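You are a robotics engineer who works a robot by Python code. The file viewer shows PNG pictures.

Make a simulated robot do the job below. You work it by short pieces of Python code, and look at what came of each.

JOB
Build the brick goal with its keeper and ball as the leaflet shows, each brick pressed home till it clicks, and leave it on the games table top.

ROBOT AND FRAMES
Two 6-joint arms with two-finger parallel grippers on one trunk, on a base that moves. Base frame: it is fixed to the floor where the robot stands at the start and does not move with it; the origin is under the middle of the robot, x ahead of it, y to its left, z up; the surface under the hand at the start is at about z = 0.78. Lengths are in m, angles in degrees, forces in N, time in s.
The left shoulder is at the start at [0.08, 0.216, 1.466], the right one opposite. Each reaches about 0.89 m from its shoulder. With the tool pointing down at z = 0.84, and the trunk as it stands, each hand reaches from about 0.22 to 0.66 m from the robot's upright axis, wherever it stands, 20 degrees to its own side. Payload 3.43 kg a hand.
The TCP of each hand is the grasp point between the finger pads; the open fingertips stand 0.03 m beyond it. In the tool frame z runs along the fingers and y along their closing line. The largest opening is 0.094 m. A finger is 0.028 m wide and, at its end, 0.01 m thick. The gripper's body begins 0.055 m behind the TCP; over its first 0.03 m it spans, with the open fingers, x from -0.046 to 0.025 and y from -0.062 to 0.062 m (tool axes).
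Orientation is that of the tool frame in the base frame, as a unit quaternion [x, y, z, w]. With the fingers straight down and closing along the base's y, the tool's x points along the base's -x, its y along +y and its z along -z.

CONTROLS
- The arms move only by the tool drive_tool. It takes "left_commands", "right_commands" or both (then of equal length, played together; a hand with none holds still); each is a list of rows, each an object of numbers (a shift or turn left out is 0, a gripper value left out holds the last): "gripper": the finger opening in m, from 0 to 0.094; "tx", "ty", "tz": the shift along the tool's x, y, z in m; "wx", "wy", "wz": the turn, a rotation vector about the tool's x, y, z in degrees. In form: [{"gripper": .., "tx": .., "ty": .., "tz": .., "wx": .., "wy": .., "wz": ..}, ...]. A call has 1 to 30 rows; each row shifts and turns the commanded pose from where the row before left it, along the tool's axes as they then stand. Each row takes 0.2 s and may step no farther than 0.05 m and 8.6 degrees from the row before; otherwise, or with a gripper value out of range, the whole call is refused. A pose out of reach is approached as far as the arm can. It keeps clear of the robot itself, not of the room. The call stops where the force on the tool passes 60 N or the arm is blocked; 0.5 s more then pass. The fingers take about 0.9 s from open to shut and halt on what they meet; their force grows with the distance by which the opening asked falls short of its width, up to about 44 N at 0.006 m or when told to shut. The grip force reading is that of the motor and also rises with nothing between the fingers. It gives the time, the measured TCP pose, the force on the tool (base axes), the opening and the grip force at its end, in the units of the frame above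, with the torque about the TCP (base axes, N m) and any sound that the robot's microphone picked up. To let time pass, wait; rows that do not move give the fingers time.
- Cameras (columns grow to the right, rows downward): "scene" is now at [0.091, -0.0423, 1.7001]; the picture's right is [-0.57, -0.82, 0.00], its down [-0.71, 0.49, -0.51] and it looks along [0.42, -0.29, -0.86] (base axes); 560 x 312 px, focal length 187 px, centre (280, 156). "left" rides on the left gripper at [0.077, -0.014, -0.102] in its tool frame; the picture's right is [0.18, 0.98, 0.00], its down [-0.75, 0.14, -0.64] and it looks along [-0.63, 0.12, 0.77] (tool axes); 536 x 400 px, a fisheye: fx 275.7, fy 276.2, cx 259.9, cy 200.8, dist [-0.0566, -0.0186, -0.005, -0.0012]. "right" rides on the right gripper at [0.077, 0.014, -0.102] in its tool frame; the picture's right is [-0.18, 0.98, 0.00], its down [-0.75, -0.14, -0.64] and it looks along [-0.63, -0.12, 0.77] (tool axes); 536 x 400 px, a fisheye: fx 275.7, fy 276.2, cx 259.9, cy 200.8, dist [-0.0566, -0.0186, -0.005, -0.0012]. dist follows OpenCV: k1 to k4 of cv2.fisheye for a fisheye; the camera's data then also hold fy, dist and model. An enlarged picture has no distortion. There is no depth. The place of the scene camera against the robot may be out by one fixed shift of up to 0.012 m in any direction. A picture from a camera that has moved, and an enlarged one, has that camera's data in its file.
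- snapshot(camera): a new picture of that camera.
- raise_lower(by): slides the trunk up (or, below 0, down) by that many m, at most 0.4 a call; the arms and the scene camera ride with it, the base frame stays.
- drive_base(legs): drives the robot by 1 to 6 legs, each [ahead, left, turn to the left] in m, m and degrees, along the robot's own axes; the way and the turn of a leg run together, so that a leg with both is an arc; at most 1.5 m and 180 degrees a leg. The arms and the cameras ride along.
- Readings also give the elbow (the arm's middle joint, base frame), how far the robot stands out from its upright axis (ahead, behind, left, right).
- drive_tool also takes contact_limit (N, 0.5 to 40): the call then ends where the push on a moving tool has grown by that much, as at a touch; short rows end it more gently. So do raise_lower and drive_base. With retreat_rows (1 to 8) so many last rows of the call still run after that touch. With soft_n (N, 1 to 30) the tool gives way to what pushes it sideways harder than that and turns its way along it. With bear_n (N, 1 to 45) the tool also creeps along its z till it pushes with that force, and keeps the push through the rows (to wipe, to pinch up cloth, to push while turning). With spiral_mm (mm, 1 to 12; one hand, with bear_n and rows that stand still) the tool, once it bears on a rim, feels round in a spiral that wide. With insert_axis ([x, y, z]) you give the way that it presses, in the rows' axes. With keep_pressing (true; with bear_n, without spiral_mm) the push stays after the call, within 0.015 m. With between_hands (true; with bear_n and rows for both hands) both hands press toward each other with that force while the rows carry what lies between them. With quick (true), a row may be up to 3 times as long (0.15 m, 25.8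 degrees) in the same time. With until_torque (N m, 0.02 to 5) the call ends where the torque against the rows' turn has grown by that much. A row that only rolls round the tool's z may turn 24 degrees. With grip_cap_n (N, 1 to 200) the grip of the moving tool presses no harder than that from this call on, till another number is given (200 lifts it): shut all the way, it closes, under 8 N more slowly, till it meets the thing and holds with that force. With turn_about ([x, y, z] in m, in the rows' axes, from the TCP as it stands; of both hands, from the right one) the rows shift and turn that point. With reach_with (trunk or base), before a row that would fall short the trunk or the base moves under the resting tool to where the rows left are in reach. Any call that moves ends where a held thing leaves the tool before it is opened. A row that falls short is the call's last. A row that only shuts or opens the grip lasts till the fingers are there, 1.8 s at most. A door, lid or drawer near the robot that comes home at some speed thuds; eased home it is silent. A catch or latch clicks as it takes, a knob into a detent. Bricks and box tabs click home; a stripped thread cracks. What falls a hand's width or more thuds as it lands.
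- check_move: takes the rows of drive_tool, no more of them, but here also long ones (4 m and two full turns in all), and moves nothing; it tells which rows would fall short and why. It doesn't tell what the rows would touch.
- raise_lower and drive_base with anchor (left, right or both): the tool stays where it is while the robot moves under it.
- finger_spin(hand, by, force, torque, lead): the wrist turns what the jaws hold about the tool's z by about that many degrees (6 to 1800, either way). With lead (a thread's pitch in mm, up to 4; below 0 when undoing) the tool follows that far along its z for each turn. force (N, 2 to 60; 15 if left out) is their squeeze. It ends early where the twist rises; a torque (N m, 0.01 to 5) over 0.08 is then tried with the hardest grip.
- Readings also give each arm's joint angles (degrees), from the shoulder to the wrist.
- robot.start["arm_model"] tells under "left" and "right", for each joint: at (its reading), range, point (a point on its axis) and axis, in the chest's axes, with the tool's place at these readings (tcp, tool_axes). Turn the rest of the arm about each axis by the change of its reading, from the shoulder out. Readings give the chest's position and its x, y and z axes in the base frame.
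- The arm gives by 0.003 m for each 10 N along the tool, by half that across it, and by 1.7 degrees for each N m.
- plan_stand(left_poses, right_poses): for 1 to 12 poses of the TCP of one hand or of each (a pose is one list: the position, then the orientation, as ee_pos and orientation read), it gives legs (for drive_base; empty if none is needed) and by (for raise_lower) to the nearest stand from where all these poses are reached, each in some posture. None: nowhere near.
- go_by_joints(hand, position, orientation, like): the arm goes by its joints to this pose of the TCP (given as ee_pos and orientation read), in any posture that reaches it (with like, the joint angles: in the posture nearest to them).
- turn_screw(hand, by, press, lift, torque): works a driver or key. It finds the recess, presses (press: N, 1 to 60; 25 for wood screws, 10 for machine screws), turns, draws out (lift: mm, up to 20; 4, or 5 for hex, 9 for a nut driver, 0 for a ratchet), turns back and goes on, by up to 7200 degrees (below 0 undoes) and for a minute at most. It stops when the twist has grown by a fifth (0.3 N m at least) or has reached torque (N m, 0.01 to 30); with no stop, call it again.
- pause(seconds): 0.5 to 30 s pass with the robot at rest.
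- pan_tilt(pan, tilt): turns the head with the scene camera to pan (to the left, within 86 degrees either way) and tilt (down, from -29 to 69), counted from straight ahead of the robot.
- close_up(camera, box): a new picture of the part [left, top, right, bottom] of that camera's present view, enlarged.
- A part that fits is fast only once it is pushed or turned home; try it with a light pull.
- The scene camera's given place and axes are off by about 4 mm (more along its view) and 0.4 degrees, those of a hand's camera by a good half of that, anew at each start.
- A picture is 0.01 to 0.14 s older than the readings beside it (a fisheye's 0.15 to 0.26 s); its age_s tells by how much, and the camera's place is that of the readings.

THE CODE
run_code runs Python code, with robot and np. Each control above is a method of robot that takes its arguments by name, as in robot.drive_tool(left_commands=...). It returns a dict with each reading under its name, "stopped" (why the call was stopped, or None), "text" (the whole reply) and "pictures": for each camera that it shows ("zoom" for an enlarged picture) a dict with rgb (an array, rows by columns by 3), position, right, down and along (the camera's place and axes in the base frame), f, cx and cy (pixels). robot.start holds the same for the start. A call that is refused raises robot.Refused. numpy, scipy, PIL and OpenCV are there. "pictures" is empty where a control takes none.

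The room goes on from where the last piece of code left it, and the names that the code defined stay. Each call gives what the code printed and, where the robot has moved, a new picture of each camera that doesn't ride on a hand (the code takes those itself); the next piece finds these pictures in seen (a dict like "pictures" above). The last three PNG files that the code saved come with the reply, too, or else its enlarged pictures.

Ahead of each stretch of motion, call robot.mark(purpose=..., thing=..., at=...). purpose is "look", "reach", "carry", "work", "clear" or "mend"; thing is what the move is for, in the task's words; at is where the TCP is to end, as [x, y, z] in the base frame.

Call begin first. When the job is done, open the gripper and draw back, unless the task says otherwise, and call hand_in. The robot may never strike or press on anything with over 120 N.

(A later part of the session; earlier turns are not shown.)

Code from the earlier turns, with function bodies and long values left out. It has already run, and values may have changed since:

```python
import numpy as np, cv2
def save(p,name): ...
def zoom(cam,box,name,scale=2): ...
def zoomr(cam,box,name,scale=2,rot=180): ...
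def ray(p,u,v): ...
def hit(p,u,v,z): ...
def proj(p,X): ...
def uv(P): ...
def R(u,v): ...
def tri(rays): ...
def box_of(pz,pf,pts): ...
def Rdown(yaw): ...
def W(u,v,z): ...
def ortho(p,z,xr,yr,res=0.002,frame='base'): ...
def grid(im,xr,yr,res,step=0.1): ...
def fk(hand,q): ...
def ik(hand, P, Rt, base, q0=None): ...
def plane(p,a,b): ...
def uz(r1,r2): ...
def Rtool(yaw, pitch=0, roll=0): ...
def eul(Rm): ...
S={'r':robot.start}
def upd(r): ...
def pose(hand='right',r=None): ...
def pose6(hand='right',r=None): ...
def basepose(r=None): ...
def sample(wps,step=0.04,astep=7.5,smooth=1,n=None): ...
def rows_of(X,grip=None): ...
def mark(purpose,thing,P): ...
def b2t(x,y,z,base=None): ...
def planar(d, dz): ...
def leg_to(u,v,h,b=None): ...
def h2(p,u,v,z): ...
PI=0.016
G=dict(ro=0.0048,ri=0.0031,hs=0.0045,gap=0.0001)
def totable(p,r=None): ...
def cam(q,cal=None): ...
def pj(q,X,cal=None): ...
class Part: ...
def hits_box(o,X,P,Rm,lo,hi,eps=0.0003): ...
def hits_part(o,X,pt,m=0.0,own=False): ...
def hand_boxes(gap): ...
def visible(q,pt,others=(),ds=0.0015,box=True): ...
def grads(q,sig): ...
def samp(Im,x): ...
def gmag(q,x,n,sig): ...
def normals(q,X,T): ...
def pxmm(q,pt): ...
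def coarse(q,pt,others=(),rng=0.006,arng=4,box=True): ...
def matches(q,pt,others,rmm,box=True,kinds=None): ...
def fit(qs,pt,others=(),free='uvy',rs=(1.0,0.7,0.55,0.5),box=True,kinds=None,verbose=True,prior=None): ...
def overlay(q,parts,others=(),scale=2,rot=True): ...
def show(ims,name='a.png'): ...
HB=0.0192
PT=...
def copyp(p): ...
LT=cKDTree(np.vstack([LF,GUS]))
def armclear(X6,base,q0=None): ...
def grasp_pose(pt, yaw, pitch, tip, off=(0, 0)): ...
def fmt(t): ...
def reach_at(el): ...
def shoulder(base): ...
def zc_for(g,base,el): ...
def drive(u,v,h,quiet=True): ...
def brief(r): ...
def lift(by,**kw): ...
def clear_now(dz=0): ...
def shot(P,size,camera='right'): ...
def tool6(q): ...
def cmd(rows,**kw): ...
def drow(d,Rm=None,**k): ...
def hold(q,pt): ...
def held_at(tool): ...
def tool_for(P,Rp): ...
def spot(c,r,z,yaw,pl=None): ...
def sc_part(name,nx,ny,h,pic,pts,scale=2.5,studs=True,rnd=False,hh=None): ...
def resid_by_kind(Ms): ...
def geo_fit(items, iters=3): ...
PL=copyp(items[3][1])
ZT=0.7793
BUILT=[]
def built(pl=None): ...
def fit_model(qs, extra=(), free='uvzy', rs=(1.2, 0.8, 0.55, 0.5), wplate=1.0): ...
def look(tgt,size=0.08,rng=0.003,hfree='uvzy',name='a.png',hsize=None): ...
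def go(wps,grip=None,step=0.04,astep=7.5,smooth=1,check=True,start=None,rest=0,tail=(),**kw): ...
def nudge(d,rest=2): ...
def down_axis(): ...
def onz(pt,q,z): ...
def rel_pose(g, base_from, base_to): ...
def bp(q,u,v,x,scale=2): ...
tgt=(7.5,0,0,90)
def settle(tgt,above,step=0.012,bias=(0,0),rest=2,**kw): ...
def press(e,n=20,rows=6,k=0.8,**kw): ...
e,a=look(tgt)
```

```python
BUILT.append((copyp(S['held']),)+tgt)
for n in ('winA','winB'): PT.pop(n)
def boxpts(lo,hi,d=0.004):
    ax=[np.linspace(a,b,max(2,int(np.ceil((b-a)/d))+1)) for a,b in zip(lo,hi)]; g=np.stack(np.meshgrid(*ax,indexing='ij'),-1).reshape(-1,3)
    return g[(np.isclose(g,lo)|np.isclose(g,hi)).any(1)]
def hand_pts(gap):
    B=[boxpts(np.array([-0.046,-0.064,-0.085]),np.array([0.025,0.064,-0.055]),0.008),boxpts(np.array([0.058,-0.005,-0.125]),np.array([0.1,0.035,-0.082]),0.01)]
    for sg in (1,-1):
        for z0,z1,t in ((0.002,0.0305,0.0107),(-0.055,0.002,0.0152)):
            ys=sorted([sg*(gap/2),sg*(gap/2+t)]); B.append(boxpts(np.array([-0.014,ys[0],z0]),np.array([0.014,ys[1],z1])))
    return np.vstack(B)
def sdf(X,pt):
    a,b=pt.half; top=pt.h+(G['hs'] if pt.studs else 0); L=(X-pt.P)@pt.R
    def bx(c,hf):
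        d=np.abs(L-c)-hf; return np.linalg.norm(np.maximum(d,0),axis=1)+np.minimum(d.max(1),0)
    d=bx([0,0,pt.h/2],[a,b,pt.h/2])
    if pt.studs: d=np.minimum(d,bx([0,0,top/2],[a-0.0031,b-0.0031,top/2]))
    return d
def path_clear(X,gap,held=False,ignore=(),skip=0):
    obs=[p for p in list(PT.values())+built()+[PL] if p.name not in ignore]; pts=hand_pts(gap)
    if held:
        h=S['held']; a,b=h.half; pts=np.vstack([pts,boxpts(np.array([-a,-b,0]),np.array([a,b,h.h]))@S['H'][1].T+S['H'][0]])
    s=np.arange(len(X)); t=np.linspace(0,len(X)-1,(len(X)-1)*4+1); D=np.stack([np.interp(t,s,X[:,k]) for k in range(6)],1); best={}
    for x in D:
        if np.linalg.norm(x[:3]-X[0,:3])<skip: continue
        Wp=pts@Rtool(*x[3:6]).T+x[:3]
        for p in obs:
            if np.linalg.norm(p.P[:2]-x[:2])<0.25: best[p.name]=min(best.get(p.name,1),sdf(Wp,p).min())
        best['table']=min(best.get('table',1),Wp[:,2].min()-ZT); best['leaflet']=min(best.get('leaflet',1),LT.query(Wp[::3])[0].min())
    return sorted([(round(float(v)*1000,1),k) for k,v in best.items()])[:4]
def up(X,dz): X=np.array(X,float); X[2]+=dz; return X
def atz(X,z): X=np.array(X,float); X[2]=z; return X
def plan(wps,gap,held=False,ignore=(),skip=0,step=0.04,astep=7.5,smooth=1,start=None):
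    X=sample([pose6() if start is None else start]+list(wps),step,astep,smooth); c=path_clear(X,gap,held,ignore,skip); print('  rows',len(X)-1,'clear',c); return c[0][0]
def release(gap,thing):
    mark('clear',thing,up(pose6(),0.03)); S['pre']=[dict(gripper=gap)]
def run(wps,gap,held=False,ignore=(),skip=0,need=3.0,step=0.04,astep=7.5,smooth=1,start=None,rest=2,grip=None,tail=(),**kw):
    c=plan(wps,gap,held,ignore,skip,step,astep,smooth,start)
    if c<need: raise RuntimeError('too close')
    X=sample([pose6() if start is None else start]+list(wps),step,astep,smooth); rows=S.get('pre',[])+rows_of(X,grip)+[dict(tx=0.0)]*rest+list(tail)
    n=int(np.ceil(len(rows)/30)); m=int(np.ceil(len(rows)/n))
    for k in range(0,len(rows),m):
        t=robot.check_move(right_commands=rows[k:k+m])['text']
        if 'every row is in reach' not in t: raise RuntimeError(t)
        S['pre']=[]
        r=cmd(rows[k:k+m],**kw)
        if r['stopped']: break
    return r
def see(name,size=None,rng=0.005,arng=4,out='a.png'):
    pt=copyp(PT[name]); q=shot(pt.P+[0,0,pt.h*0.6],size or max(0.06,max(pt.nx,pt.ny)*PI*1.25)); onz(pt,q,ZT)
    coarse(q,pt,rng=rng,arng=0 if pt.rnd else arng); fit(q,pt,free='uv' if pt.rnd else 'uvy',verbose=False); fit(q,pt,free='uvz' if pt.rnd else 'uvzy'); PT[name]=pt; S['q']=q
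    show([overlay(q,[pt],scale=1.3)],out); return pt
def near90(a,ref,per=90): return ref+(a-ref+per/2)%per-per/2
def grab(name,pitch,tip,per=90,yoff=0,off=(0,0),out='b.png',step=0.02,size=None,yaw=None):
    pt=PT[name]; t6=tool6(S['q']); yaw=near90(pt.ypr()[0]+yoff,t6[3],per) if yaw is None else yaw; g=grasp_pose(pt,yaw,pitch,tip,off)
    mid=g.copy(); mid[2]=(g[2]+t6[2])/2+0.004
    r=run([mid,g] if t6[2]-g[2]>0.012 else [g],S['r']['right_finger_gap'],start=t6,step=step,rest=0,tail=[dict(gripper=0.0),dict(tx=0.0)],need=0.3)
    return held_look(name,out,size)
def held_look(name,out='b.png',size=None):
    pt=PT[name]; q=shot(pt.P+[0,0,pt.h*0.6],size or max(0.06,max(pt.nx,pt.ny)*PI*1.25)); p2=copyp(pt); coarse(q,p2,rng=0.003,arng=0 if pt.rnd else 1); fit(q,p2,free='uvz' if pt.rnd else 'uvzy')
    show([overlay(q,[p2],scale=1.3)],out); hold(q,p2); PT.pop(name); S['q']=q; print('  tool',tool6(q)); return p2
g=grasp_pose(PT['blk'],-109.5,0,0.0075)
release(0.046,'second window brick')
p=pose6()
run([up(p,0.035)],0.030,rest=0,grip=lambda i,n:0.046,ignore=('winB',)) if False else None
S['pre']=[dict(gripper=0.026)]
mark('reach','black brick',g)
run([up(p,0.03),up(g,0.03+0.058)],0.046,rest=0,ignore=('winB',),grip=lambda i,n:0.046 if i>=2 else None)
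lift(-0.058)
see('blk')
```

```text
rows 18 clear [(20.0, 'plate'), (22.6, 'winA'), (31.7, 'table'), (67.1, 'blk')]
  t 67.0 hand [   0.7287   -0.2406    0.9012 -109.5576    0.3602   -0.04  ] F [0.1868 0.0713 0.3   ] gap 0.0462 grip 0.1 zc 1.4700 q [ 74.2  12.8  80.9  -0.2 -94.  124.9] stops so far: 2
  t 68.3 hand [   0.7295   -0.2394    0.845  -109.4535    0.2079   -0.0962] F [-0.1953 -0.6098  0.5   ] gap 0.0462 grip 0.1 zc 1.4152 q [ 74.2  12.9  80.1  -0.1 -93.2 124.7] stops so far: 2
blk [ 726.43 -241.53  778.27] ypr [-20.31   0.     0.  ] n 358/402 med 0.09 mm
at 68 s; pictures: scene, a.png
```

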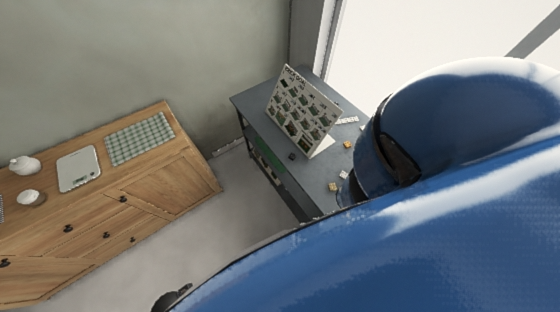

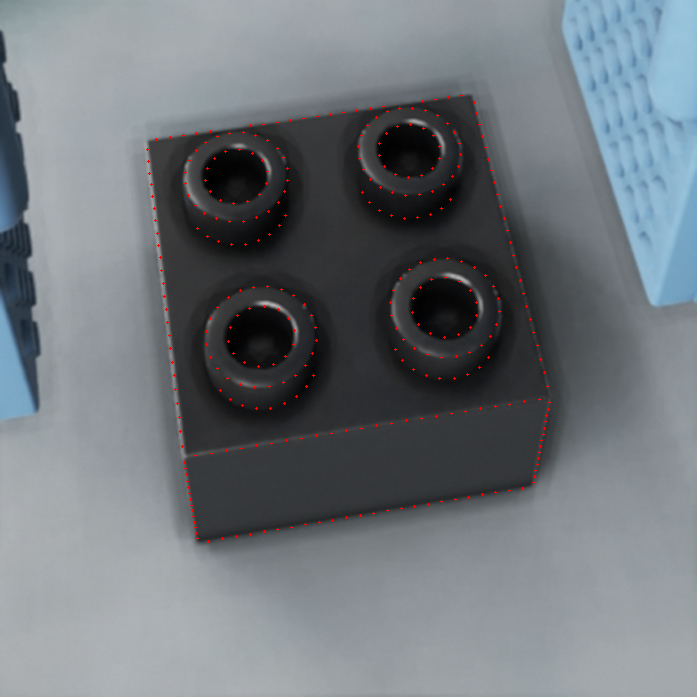

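```python
def target(c,r_,z,tool_yaw,per=90):
    best=None
    for yaw in np.arange(-180,180,90):
        if per==180 and abs(((yaw-S.get('yaw0',0))%180))>1: continue
        X=tool_for(*spot(c,r_,z,yaw)); d=abs((X[3]-tool_yaw+180)%360-180)
        if best is None or d<best[0]: best=(d,yaw)
    return (c,r_,z,float(best[1]))
def tgt_pose(tgt,ref=None):
    X=tool_for(*spot(*tgt)); ref=pose6()[3] if ref is None else ref; X[3]=ref+(X[3]-ref+180)%360-180; return X
def carry(tgt,thing,zb,above=0.011,via=(),ref=None):
    # zb: height of the part's underside on the way
    X=tgt_pose(tgt,ref); mark('carry',thing,X); p=pose6(); dzp=zb-held_at(pose()).P[2]; dzt=zb-spot(*tgt)[0][2]
    w=[up(p,dzp)]+list(via)+([up(X,dzt)] if dzt>above+0.004 else [])+[up(X,above)]
    run(w,S['r']['right_finger_gap'],held=True,skip=0.012,step=0.035)
    return look(tgt,rng=0.004,size=max(0.07,max(S['held'].nx,S['held'].ny)*PI*1.25))
def seat(tgt,thing,n=20,sp=2,above=0.0052,bias=(0,0),size=None):
    mark('work',thing,tgt_pose(tgt)); settle(tgt,above,bias=bias,rest=0)
    r=cmd([dict(tx=0.0)]*3,bear_n=n,insert_axis=down_axis(),spiral_mm=sp)
    S['click']='click' in r['text'].split('heard:')[-1].split('\n')[0] if 'heard:' in r['text'] else False
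    return look(tgt,size=size or max(0.07,max(S['held'].nx,S['held'].ny)*PI*1.25),name='c.png')
grab('blk',0,0.0075)
tgt=target(0.5,2.5,0,-90); print(tgt)
e,a=carry(tgt,'black brick',0.812)
```

```text
rows 4 clear [(6.0, 'table'), (6.9, 'blk'), (20.9, 'pl6'), (34.2, 'plate')]
  t 70.4 hand [   0.7251   -0.2421    0.8167 -110.3259   -0.        0.    ] F [-0.7202 -0.9173  0.5   ] gap 0.0303 grip 44.1 zc 1.4151 q [ 74.4  12.6  75.5   0.1 -88.2 125.3] stops so far: 2
blk [ 726.02 -240.4   779.15] ypr [-20.26   0.     0.  ] n 298/339 med 0.09 mm
held in tool [ 0.91  0.01 37.16]
  tool [   0.7258   -0.2412    0.8163 -110.129     0.1367   -0.1184]
(0.5, 2.5, 0, 0.0)
  rows 10 clear [(6.9, 'plate'), (15.8, 'table'), (16.4, 'winA'), (32.3, 'pl6')]
  t 72.9 hand [  0.83    -0.4131   0.833  -90.5437   0.2239   0.1249] F [-0.2803 -0.107   0.1   ] gap 0.0303 grip 43.8 zc 1.4151 q [ 95.9  30.2  51.9  -0.2 -81.9  84.1] stops so far: 2
plate [ 749.49 -379.05  780.93] ypr [-0.68  0.    0.  ] n 1870/2208 med 0.08
blk [ 830.39 -412.47  798.73] ypr [-0.57 -0.33 -0.01] n 294/339 med 0.10 mm
held in tool [ 0.86 -0.   37.22]
OFFSET mm [ 1.29 -0.46 11.39] deg [-0.02 -0.33  0.11]
at 73 s; pictures: scene, b.png, a.png
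```

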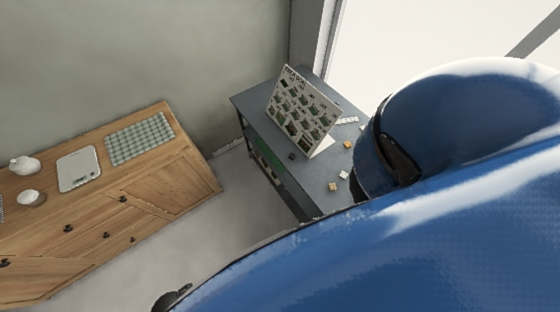

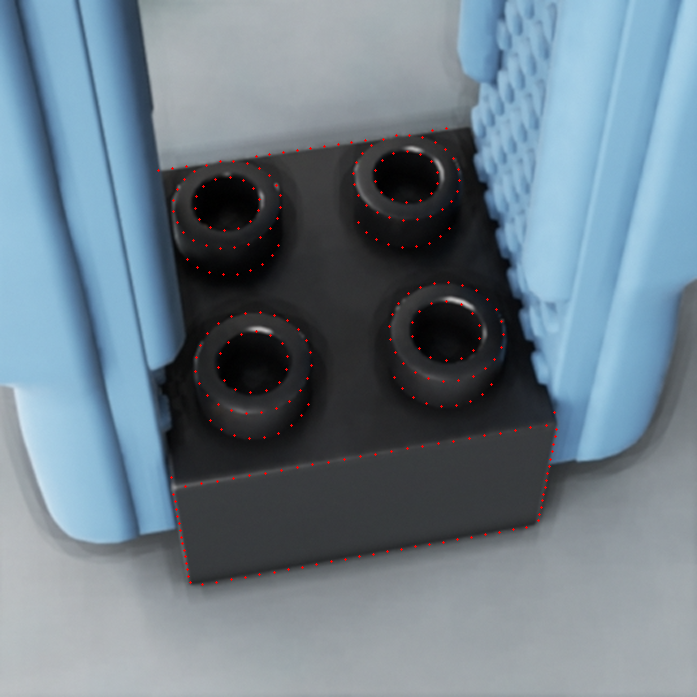

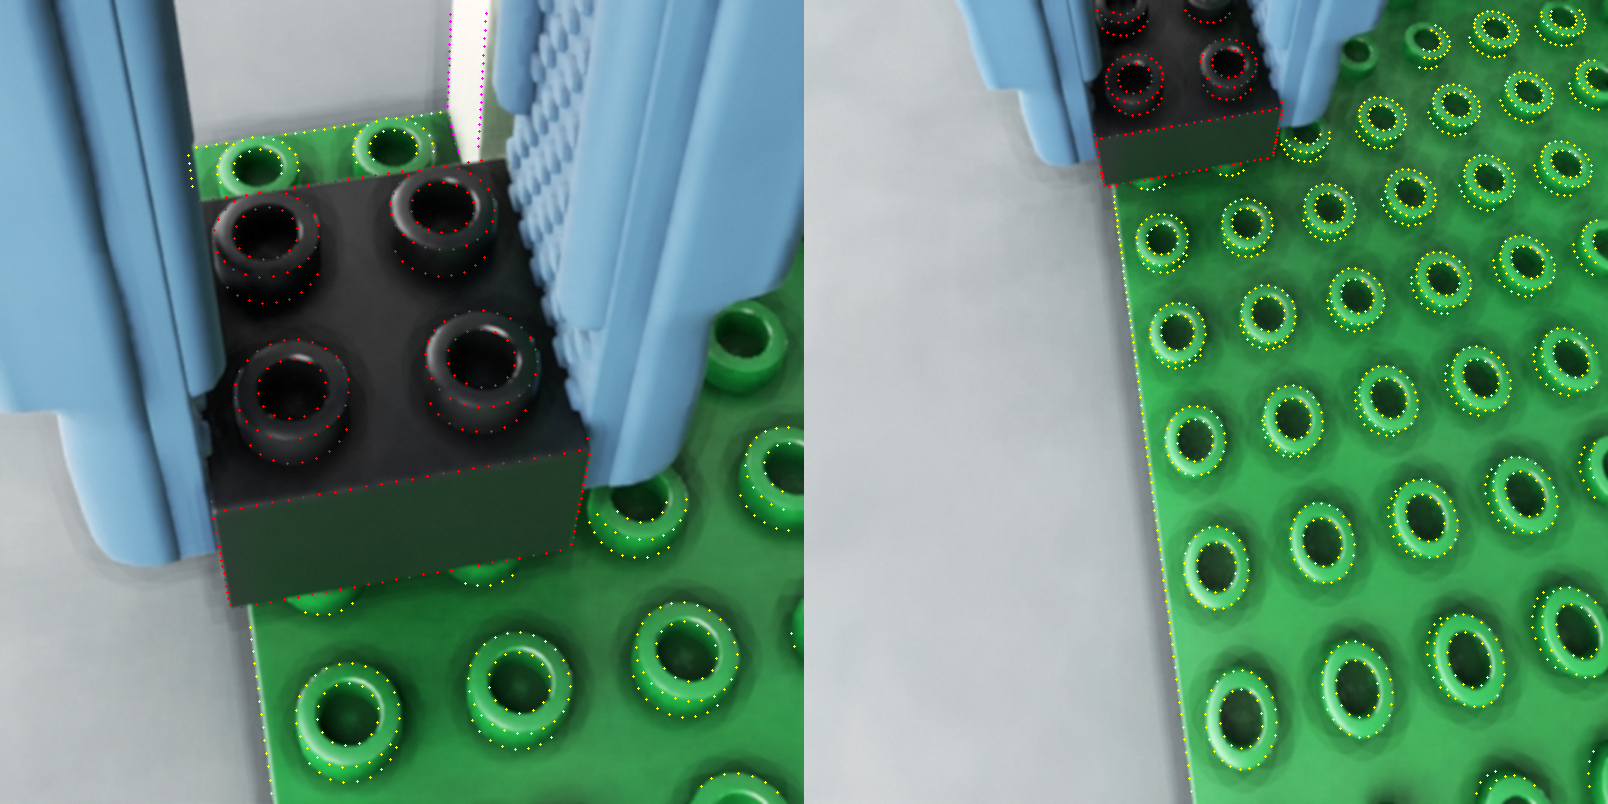

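```python
e,a=seat(tgt,'black brick')
```

```text
t 73.8 hand [  0.8296  -0.4128   0.8286 -90.4493  -0.1938  -0.2839] F [-0.3347  1.1567 -0.3   ] gap 0.0303 grip 44.1 zc 1.4151 q [ 96.   30.5  50.2   0.  -81.   84. ] stops so far: 2
  t 82.1 hand [  0.8343  -0.4123   0.8228 -90.5437  -0.1291  -0.1894] F [ 0.0544 -1.2637  4.7   ] gap 0.0303 grip 43.9 zc 1.4151 q [ 96.   32.2  46.2   0.1 -78.7  83.9] the right tool went since the first touch: [0.0046, -0.0023, -0.0029] heard: click stops so far: 2 stopped in row 3 (right hand): it sank and bears again, or is held from two sides; the commanded pose is now the measured one
plate [ 752.95 -377.86  780.24] ypr [-0.79  0.    0.  ] n 1258/2380 med 0.19
blk [ 834.4  -411.56  786.24] ypr [-0.55  0.05  0.21] n 305/339 med 0.09 mm
held in tool [ 1.06  0.06 36.91]
OFFSET mm [ 1.9 -0.6 -0.4] deg [0.21 0.05 0.24]
at 82 s; pictures: scene, c.png
```

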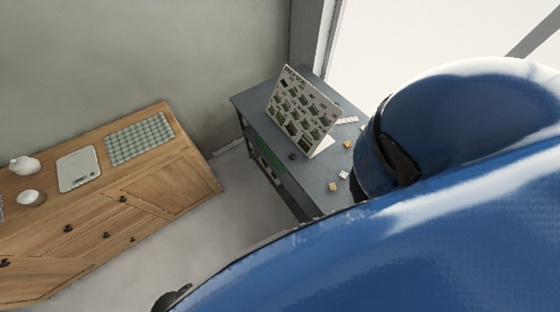

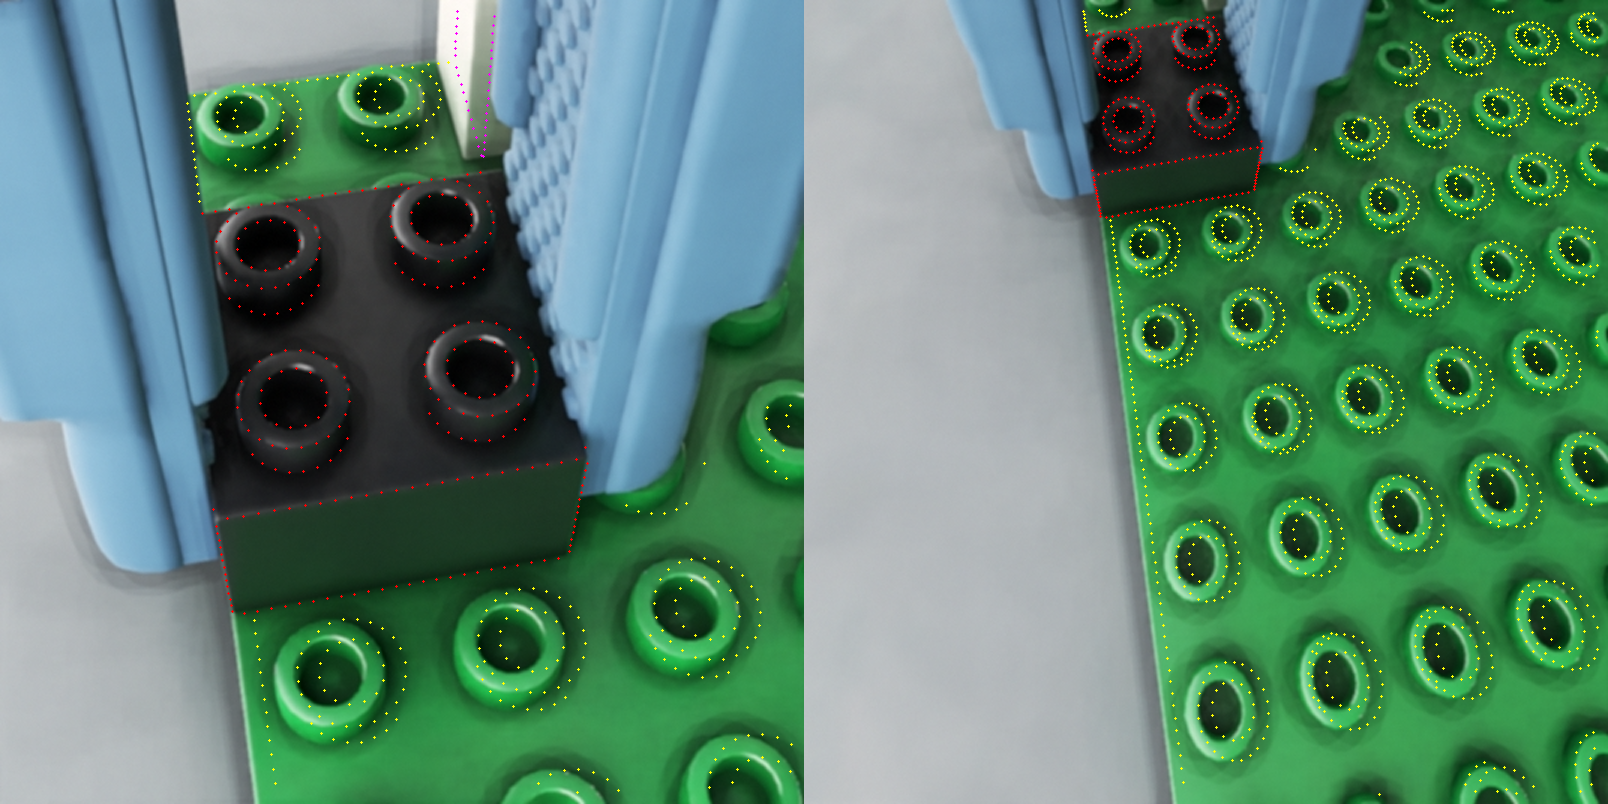

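```python
e,a=look(tgt,rng=0.006,size=0.07,name='c.png')
def heard(r): return r['text'].split('heard:')[-1].split('\n')[0].strip() if 'heard:' in r['text'] else ''
def seat(tgt,thing,n=20,above=0.0029,bias=(0,0),size=None,tries=2,rows=5):
    size=size or max(0.07,max(S['held'].nx,S['held'].ny)*PI*1.25)
    mark('work',thing,tgt_pose(tgt)); settle(tgt,above,bias=bias,step=0.005)
    e,a=look(tgt,size=size,name='c.png')
    for k in range(tries):
        if np.hypot(e[0],e[1])<0.00055 or e[2]<0.0034: break
        if np.hypot(e[0],e[1])>0.004: print('far off'); return e,a
        nudge([-e[0],-e[1],-0.0004],3); e,a=look(tgt,size=size,name='c.png')
    r=press([0,0,0],n=n,rows=rows); S['click']='click' in heard(r)
    return look(tgt,size=size,name='c.png')
def done(tgt,thing,gap):
    BUILT.append((copyp(S['held']),)+tuple(tgt)); release(gap,thing)
def fetch(name,thing,yaw,pitch=0,tip=0.0075,gap=0.046,ztip=None,rise=0.028,via=(),hover=0.026,off=(0,0),out='a.png',ign=()):
    # ztip: height of the fingertips on the way
    g=grasp_pose(PT[name],yaw,pitch,tip,off); p=pose6(); hov=up(g,hover)
    w=[up(p,rise)]
    if ztip is not None:
        if ztip+0.03>w[0][2]: w=[atz(p,ztip+0.03)]
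    w+=list(via)
    if ztip is not None and ztip+0.03>hov[2]+0.005: w.append(atz(g,ztip+0.03))
    w.append(hov); mark('reach',thing,g); g0=S['pre'][0]['gripper'] if S.get('pre') else S['r']['right_finger_gap']
    run(w,min(gap,g0),skip=0.004,grip=lambda i,n:gap if i>=3 else None,need=2.0,ignore=ign)
    return see(name,out=out)
if abs(e[2])<0.0008 and np.hypot(*e[:2])<0.0008:
    done(tgt,'black brick',0.042)
    fetch('blk2','second black brick',-71.1,ztip=0.825)
```

```text
plate [ 754.87 -378.48  779.97] ypr [-0.61  0.    0.  ] n 1993/2333 med 0.08
blk [ 834.35 -411.6   786.07] ypr [-0.57  0.05  0.21] n 304/339 med 0.09 mm
held in tool [ 1.03  0.01 37.08]
OFFSET mm [-0.17 -0.27 -0.31] deg [0.21 0.05 0.03]
  rows 18 clear [(1.4, 'leaflet'), (1.8, 'blk'), (5.9, 'plate'), (12.8, 'blk2')]
Traceback (most recent call last):
  File "code54", line 29, in <module>
    fetch('blk2','second black brick',-71.1,ztip=0.825)
    ~~~~~^^^^^^^^^^^^^^^^^^^^^^^^^^^^^^^^^^^^^^^^^^^^^^
  File "code54", line 25, in fetch
    run(w,min(gap,g0),skip=0.004,grip=lambda i,n:gap if i>=3 else None,need=2.0,ignore=ign)
    ~~~^^^^^^^^^^^^^^^^^^^^^^^^^^^^^^^^^^^^^^^^^^^^^^^^^^^^^^^^^^^^^^^^^^^^^^^^^^^^^^^^^^^^
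  File "code51", line 40, in run
    if c<need: raise RuntimeError('too close')
               ^^^^^^^^^^^^^^^^^^^^^^^^^^^^^^^
RuntimeError: too close
at 82 s; pictures: c.png
```

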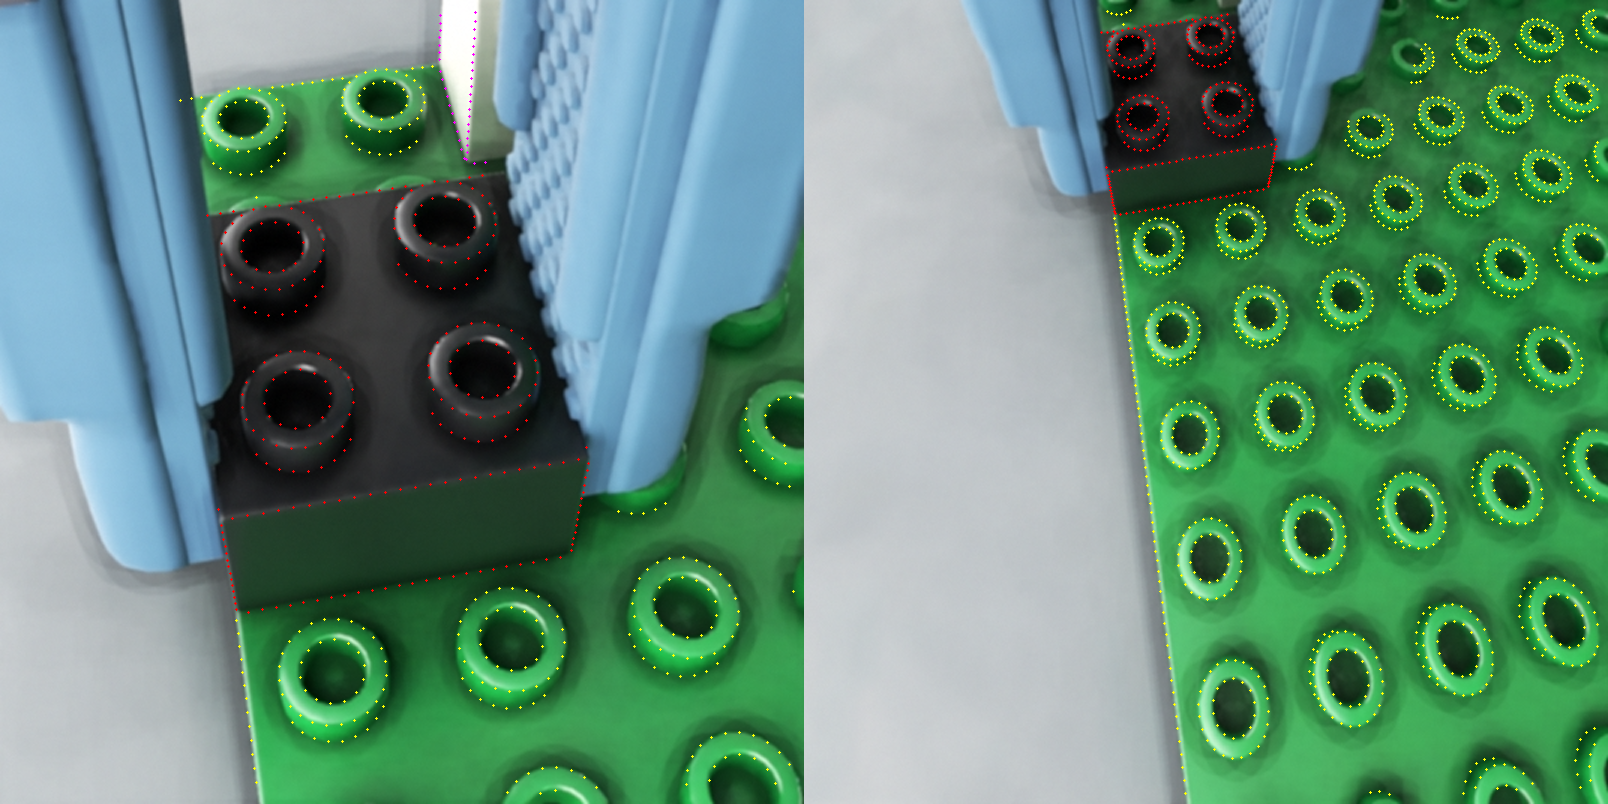

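```python
def sample(wps,step=0.04,astep=7.5,smooth=1,n=None):
    wps=[np.array(w,float) for w in wps]; cost=[0]
    for a,b in zip(wps[:-1],wps[1:]):
        d=b[:3]-a[:3]; L=np.linalg.norm(d); c=max(L/step,np.linalg.norm(b[3:6]-a[3:6])/astep,1e-3)
        if L>0.008 and np.linalg.norm(d[:2])<0.15*L: c=max(c,min(2.0,L/0.012))
        cost.append(cost[-1]+c)
    N=int(np.ceil(cost[-1])) if n is None else n-2*smooth
    s=np.linspace(0,cost[-1],N+1); A=np.array(wps)
    X=np.stack([np.interp(s,cost,A[:,k]) for k in range(A.shape[1])],1)
    for _ in range(smooth):
        X=np.vstack([X[:1],X[:1],X,X[-1:],X[-1:]]); X=0.25*X[:-2]+0.5*X[1:-1]+0.25*X[2:]
    return X
print(S['pre'],len(BUILT))
fetch('blk2','second black brick',-71.1,ztip=0.822,via=[[0.485,-0.15,0.852,-76,0,0]])
```

```text
[{'gripper': 0.042}] 3
  rows 21 clear [(4.5, 'blk'), (8.0, 'plate'), (12.8, 'blk2'), (17.2, 'winA')]
  t 88.0 hand [  0.4726   0.0284   0.8415 -71.2071  -0.0736  -0.4066] F [-0.5436  0.8629 -0.2   ] gap 0.0463 grip 0.0 zc 1.4134 q [ 22.7   9.5  84.1   0.2 -93.8 138. ] stops so far: 2
blk2 [473.3   27.83 779.23] ypr [19.63  0.    0.  ] n 348/403 med 0.10 mm
at 88 s; pictures: scene, a.png
```

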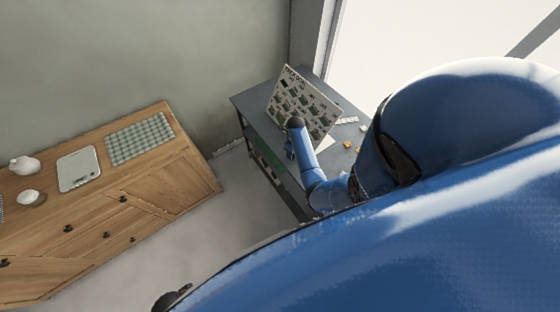

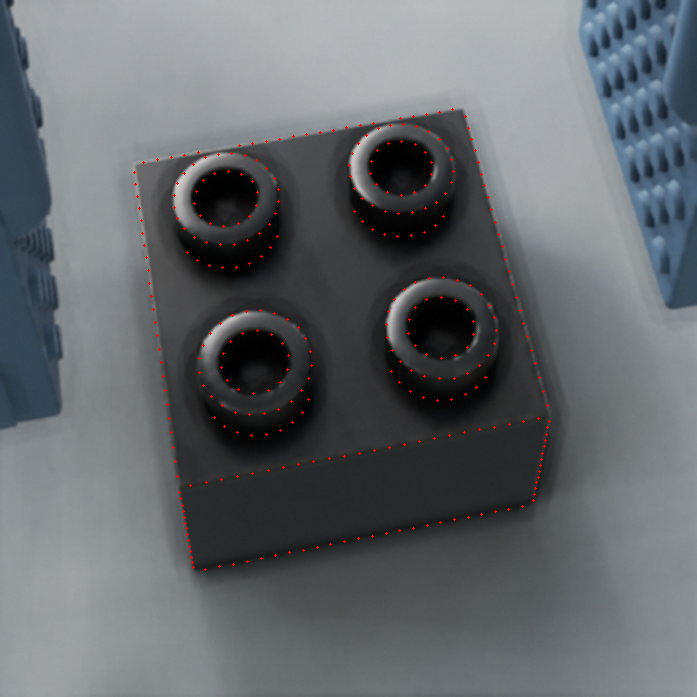

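```python
grab('blk2',0,0.0075)
tgt=target(10.5,2.5,0,-90); print(tgt)
e,a=carry(tgt,'second black brick',0.818,via=[[0.49,-0.14,0.856,-76,0,0]])
if np.hypot(*e[:2])<0.005: e,a=seat(tgt,'second black brick')
```

```text
rows 5 clear [(6.9, 'table'), (7.3, 'blk2'), (33.3, 'leaflet')]
  t 90.1 hand [  0.4721   0.0269   0.8171 -70.3966  -0.1621  -0.0018] F [ 0.4009 -0.4892  0.    ] gap 0.0302 grip 43.9 zc 1.4134 q [ 22.7   9.4  79.8   0.1 -89.  137.2] stops so far: 2
blk2 [471.37  29.32 780.73] ypr [19.27  0.    0.  ] n 274/340 med 0.09 mm
held in tool [ 1.28  0.02 37.33]
  tool [  0.4718   0.0279   0.8181 -70.1851  -0.2358   0.1241]
(10.5, 2.5, 0, 0.0)
  rows 20 clear [(6.9, 'plate'), (15.8, 'table'), (15.9, 'w7'), (16.1, 'tan')]
Traceback (most recent call last):
  File "code56", line 4, in <module>
    e,a=carry(tgt,'second black brick',0.818,via=[[0.49,-0.14,0.856,-76,0,0]])
        ~~~~~^^^^^^^^^^^^^^^^^^^^^^^^^^^^^^^^^^^^^^^^^^^^^^^^^^^^^^^^^^^^^^^^^
  File "code52", line 15, in carry
    run(w,S['r']['right_finger_gap'],held=True,skip=0.012,step=0.035)
    ~~~^^^^^^^^^^^^^^^^^^^^^^^^^^^^^^^^^^^^^^^^^^^^^^^^^^^^^^^^^^^^^^
  File "code51", line 45, in run
    if 'every row is in reach' not in t: raise RuntimeError(t)
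                                         ^^^^^^^^^^^^^^^^^^^^^
RuntimeError: right hand would fall short: row 10, 11, 12, 13, 14, 15, 16, 17 (row 10: the arm would meet the robot's body; short by 0.034 m and 1.0 degrees; another posture of the arm reaches the last pose; with reach_with the robot looks for a place from which the rows are in reach)
at 90 s; pictures: scene, b.png
```

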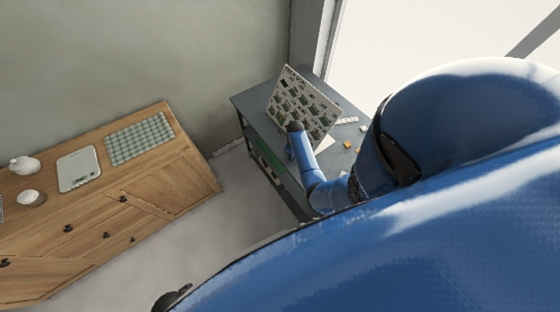

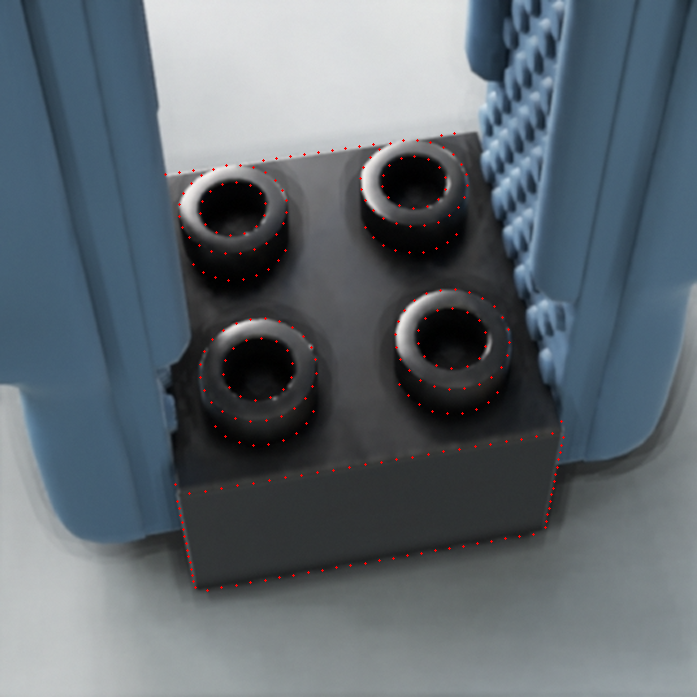

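```python
for d,dz in ((0.26,0.39),(0.28,0.39),(0.3,0.36),(0.33,0.36),(0.26,0.47),(0.28,0.47),(0.36,0.3)): print(d,dz,np.round(planar(d,dz),1))
e,a=carry(tgt,'second black brick',0.818,via=[[0.505,-0.085,0.856,-76,0,0],[0.635,-0.225,0.856,-84,0,0]])
if np.hypot(*e[:2])<0.005: e,a=seat(tgt,'second black brick')
```

```text
0.26 0.39 [-15.1 106.2   1.2]
0.28 0.39 [-11.9 103.6   1.7]
0.3 0.36 [ -9.  106.3   7.3]
0.33 0.36 [ -4.2 101.6   7.4]
0.26 0.47 [-12.3  89.2 -13.1]
0.28 0.47 [ -9.3  86.5 -12.8]
0.36 0.3 [  1.4 106.3  17.7]
  rows 20 clear [(6.9, 'plate'), (15.9, 'table'), (16.2, 'w4'), (16.4, 'winB')]
  t 94.6 hand [  0.675   -0.4112   0.8345 -89.7816  -0.2826   0.1954] F [ 0.2004 -0.2446  0.    ] gap 0.0302 grip 43.3 zc 1.4134 q [ 98.4   2.3  91.7   0.4 -93.9  80.9] stops so far: 2
plate [ 754.45 -379.08  780.8 ] ypr [-0.62  0.    0.  ] n 2053/2221 med 0.07
blk2 [ 676.34 -408.13  797.82] ypr [-0.34 -0.03  0.1 ] n 293/340 med 0.09 mm
held in tool [ 1.21  0.07 37.4 ]
OFFSET mm [ 2.24  2.07 10.62] deg [ 0.1  -0.03  0.28]
  t 95.9 hand [  0.6737  -0.4131   0.8264 -90.2887  -0.3782   0.259 ] F [1.3164 1.0379 2.1   ] gap 0.0302 grip 44.1 zc 1.4135 q [ 98.9   1.9  90.7   0.5 -92.5  80.9] stops so far: 2
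plate [ 753.47 -378.54  779.34] ypr [-0.53  0.    0.  ] n 2008/2179 med 0.08
blk2 [ 673.13 -409.96  788.84] ypr [-0.7  -0.08  0.16] n 293/340 med 0.09 mm
held in tool [ 1.21  0.07 37.39]
OFFSET mm [-0.06 -0.15  3.1 ] deg [ 0.16 -0.08 -0.17]
  t 97.3 hand [  0.6737  -0.4132   0.8234 -90.2886  -0.3135   0.3536] F [-1.3317  1.5253 21.3   ] gap 0.0302 grip 43.6 zc 1.4141 q [ 98.8   2.3  89.5   0.3 -91.7  81. ] heard: click stops so far: 2
plate [ 755.58 -378.    780.36] ypr [-0.6  0.   0. ] n 1904/2057 med 0.07
blk2 [ 675.2  -409.26  786.61] ypr [-0.75 -0.19  0.1 ] n 295/340 med 0.08 mm
held in tool [ 1.27  0.05 37.38]
OFFSET mm [-0.05 -0.1  -0.16] deg [ 0.1  -0.19 -0.15]
at 97 s; pictures: scene, a.png, c.png
```

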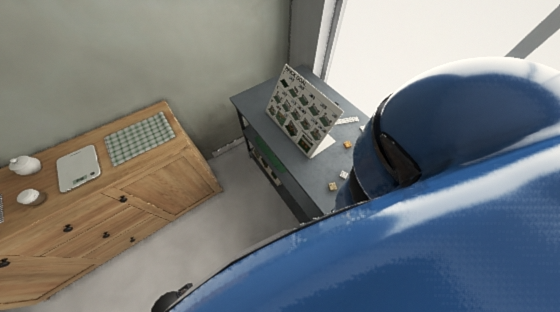

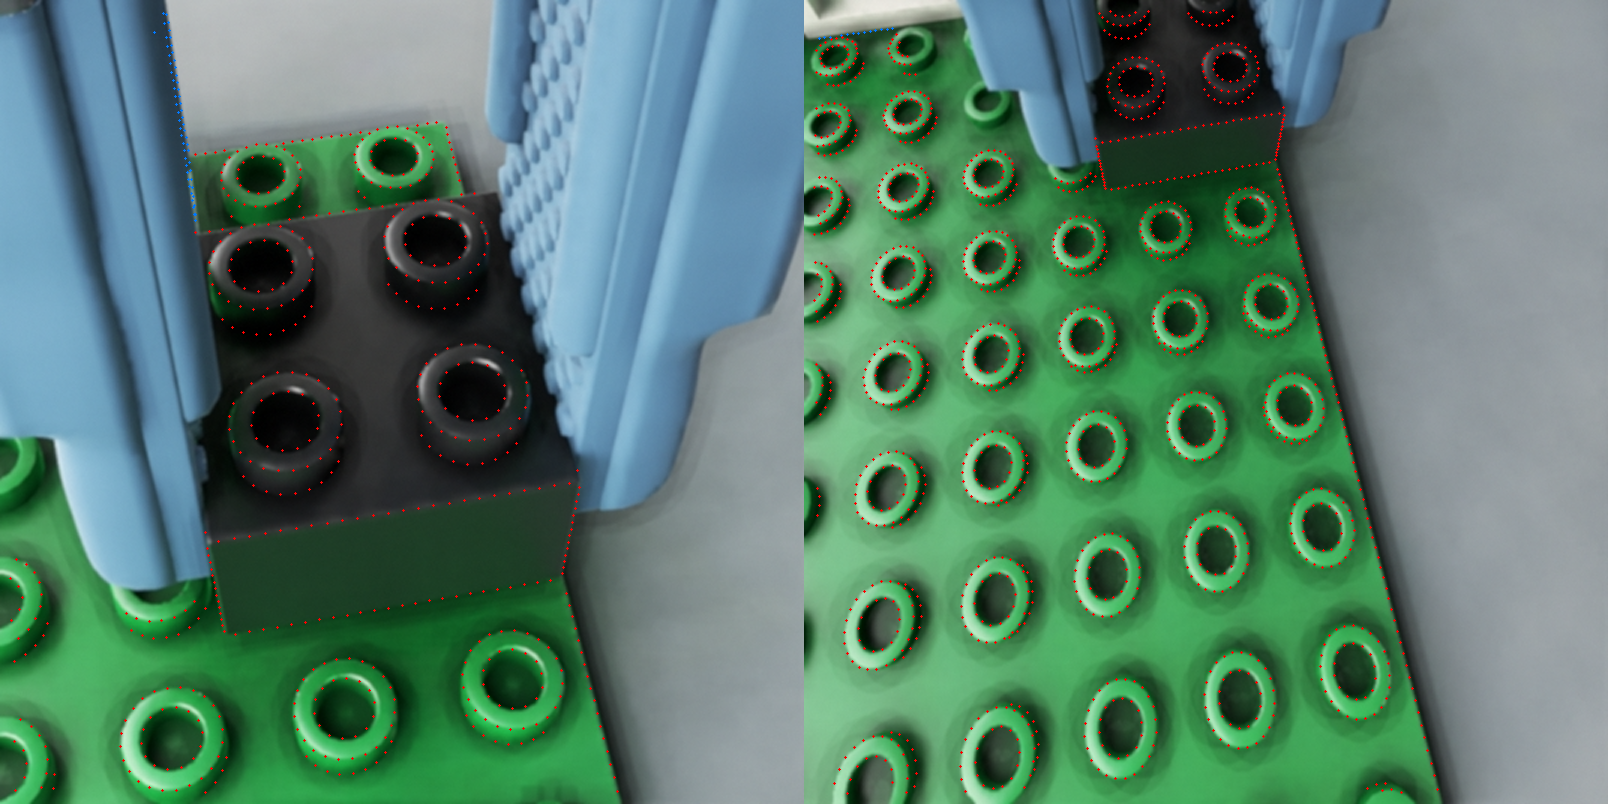

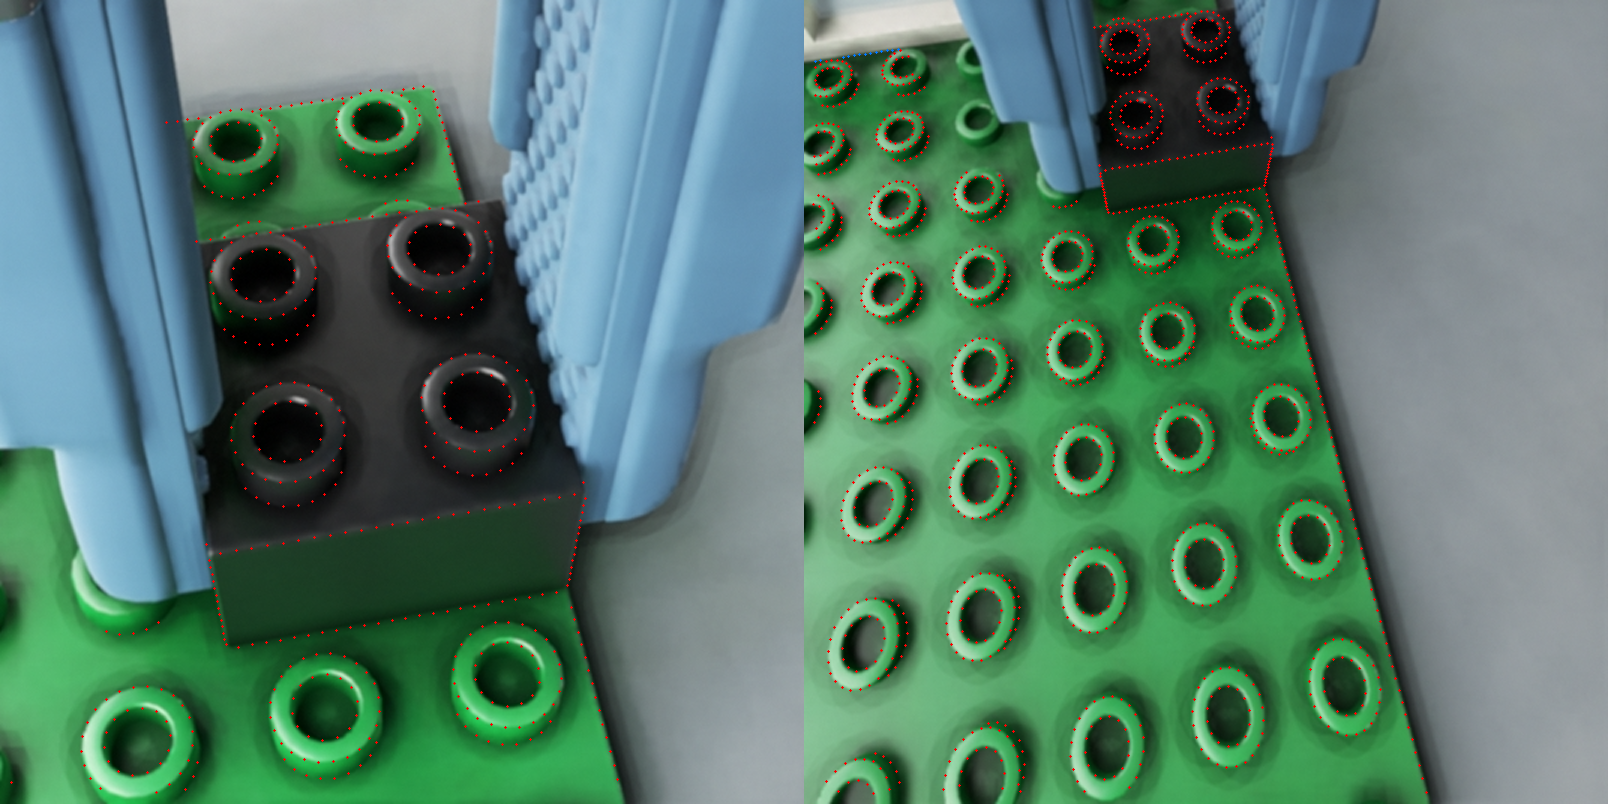

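```python
def ok(e): return S['click'] and abs(e[2])<0.0009 and np.hypot(*e[:2])<0.0009
assert ok(e)
done(tgt,'second black brick',0.042)
fetch('w4','white brick',-67.3,ztip=0.822)
grab('w4',0,0.0075)
tgt=target(0.5,2.5,HB,-90); print(tgt)
e,a=carry(tgt,'white brick',0.822)
```

```text
rows 11 clear [(3.8, 'blk2'), (7.8, 'plate'), (12.8, 'w4'), (14.2, 'winB')]
  t 100.7 hand [  0.616   -0.2039   0.8346 -67.4793   0.162   -0.0023] F [-1.3351  0.1324  0.2   ] gap 0.0465 grip 0.0 zc 1.4153 q [ 63.4  -2.6  97.2  -0.1 -94.6  93.5] stops so far: 2
w4 [ 612.65 -206.56  780.11] ypr [-68.95   0.     0.  ] n 374/399 med 0.07 mm
  rows 4 clear [(5.7, 'w4'), (7.8, 'table'), (26.6, 'tan'), (63.9, 'leaflet')]
  t 102.9 hand [  0.6122  -0.2068   0.8162 -68.6951  -0.       0.    ] F [ 0.5826  0.4366 -0.3   ] gap 0.0304 grip 44.4 zc 1.4153 q [ 63.7  -3.   94.3   0.  -91.3  94.6] stops so far: 2
w4 [ 612.1  -206.46  780.67] ypr [-69.07   0.     0.  ] n 316/337 med 0.11 mm
held in tool [ 0.57  0.07 36.02]
  tool [  0.6123  -0.2069   0.8167 -68.6746   0.1213  -0.1087]
(0.5, 2.5, 0.0192, -90.0)
  rows 13 clear [(6.9, 'blk'), (13.6, 'table'), (16.4, 'winA'), (26.1, 'plate')]
  t 106.0 hand [  0.8351  -0.4152   0.8531 -90.0348   0.2476  -0.4485] F [-0.0221 -0.2225 -0.3   ] gap 0.0304 grip 44.5 zc 1.4153 q [ 96.   30.8  54.1  -0.2 -85.4  83.5] stops so far: 2
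plate [ 755.93 -379.82  780.41] ypr [-0.58  0.    0.  ] n 1894/2255 med 0.08
w4 [ 834.92 -414.24  816.98] ypr [-90.19  -0.03  -0.32] n 309/336 med 0.08 mm
held in tool [ 0.46  0.05 36.24]
OFFSET mm [-0.68 -1.61 10.97] deg [-0.03  0.32  0.39]
at 106 s; pictures: scene, b.png, a.png
```

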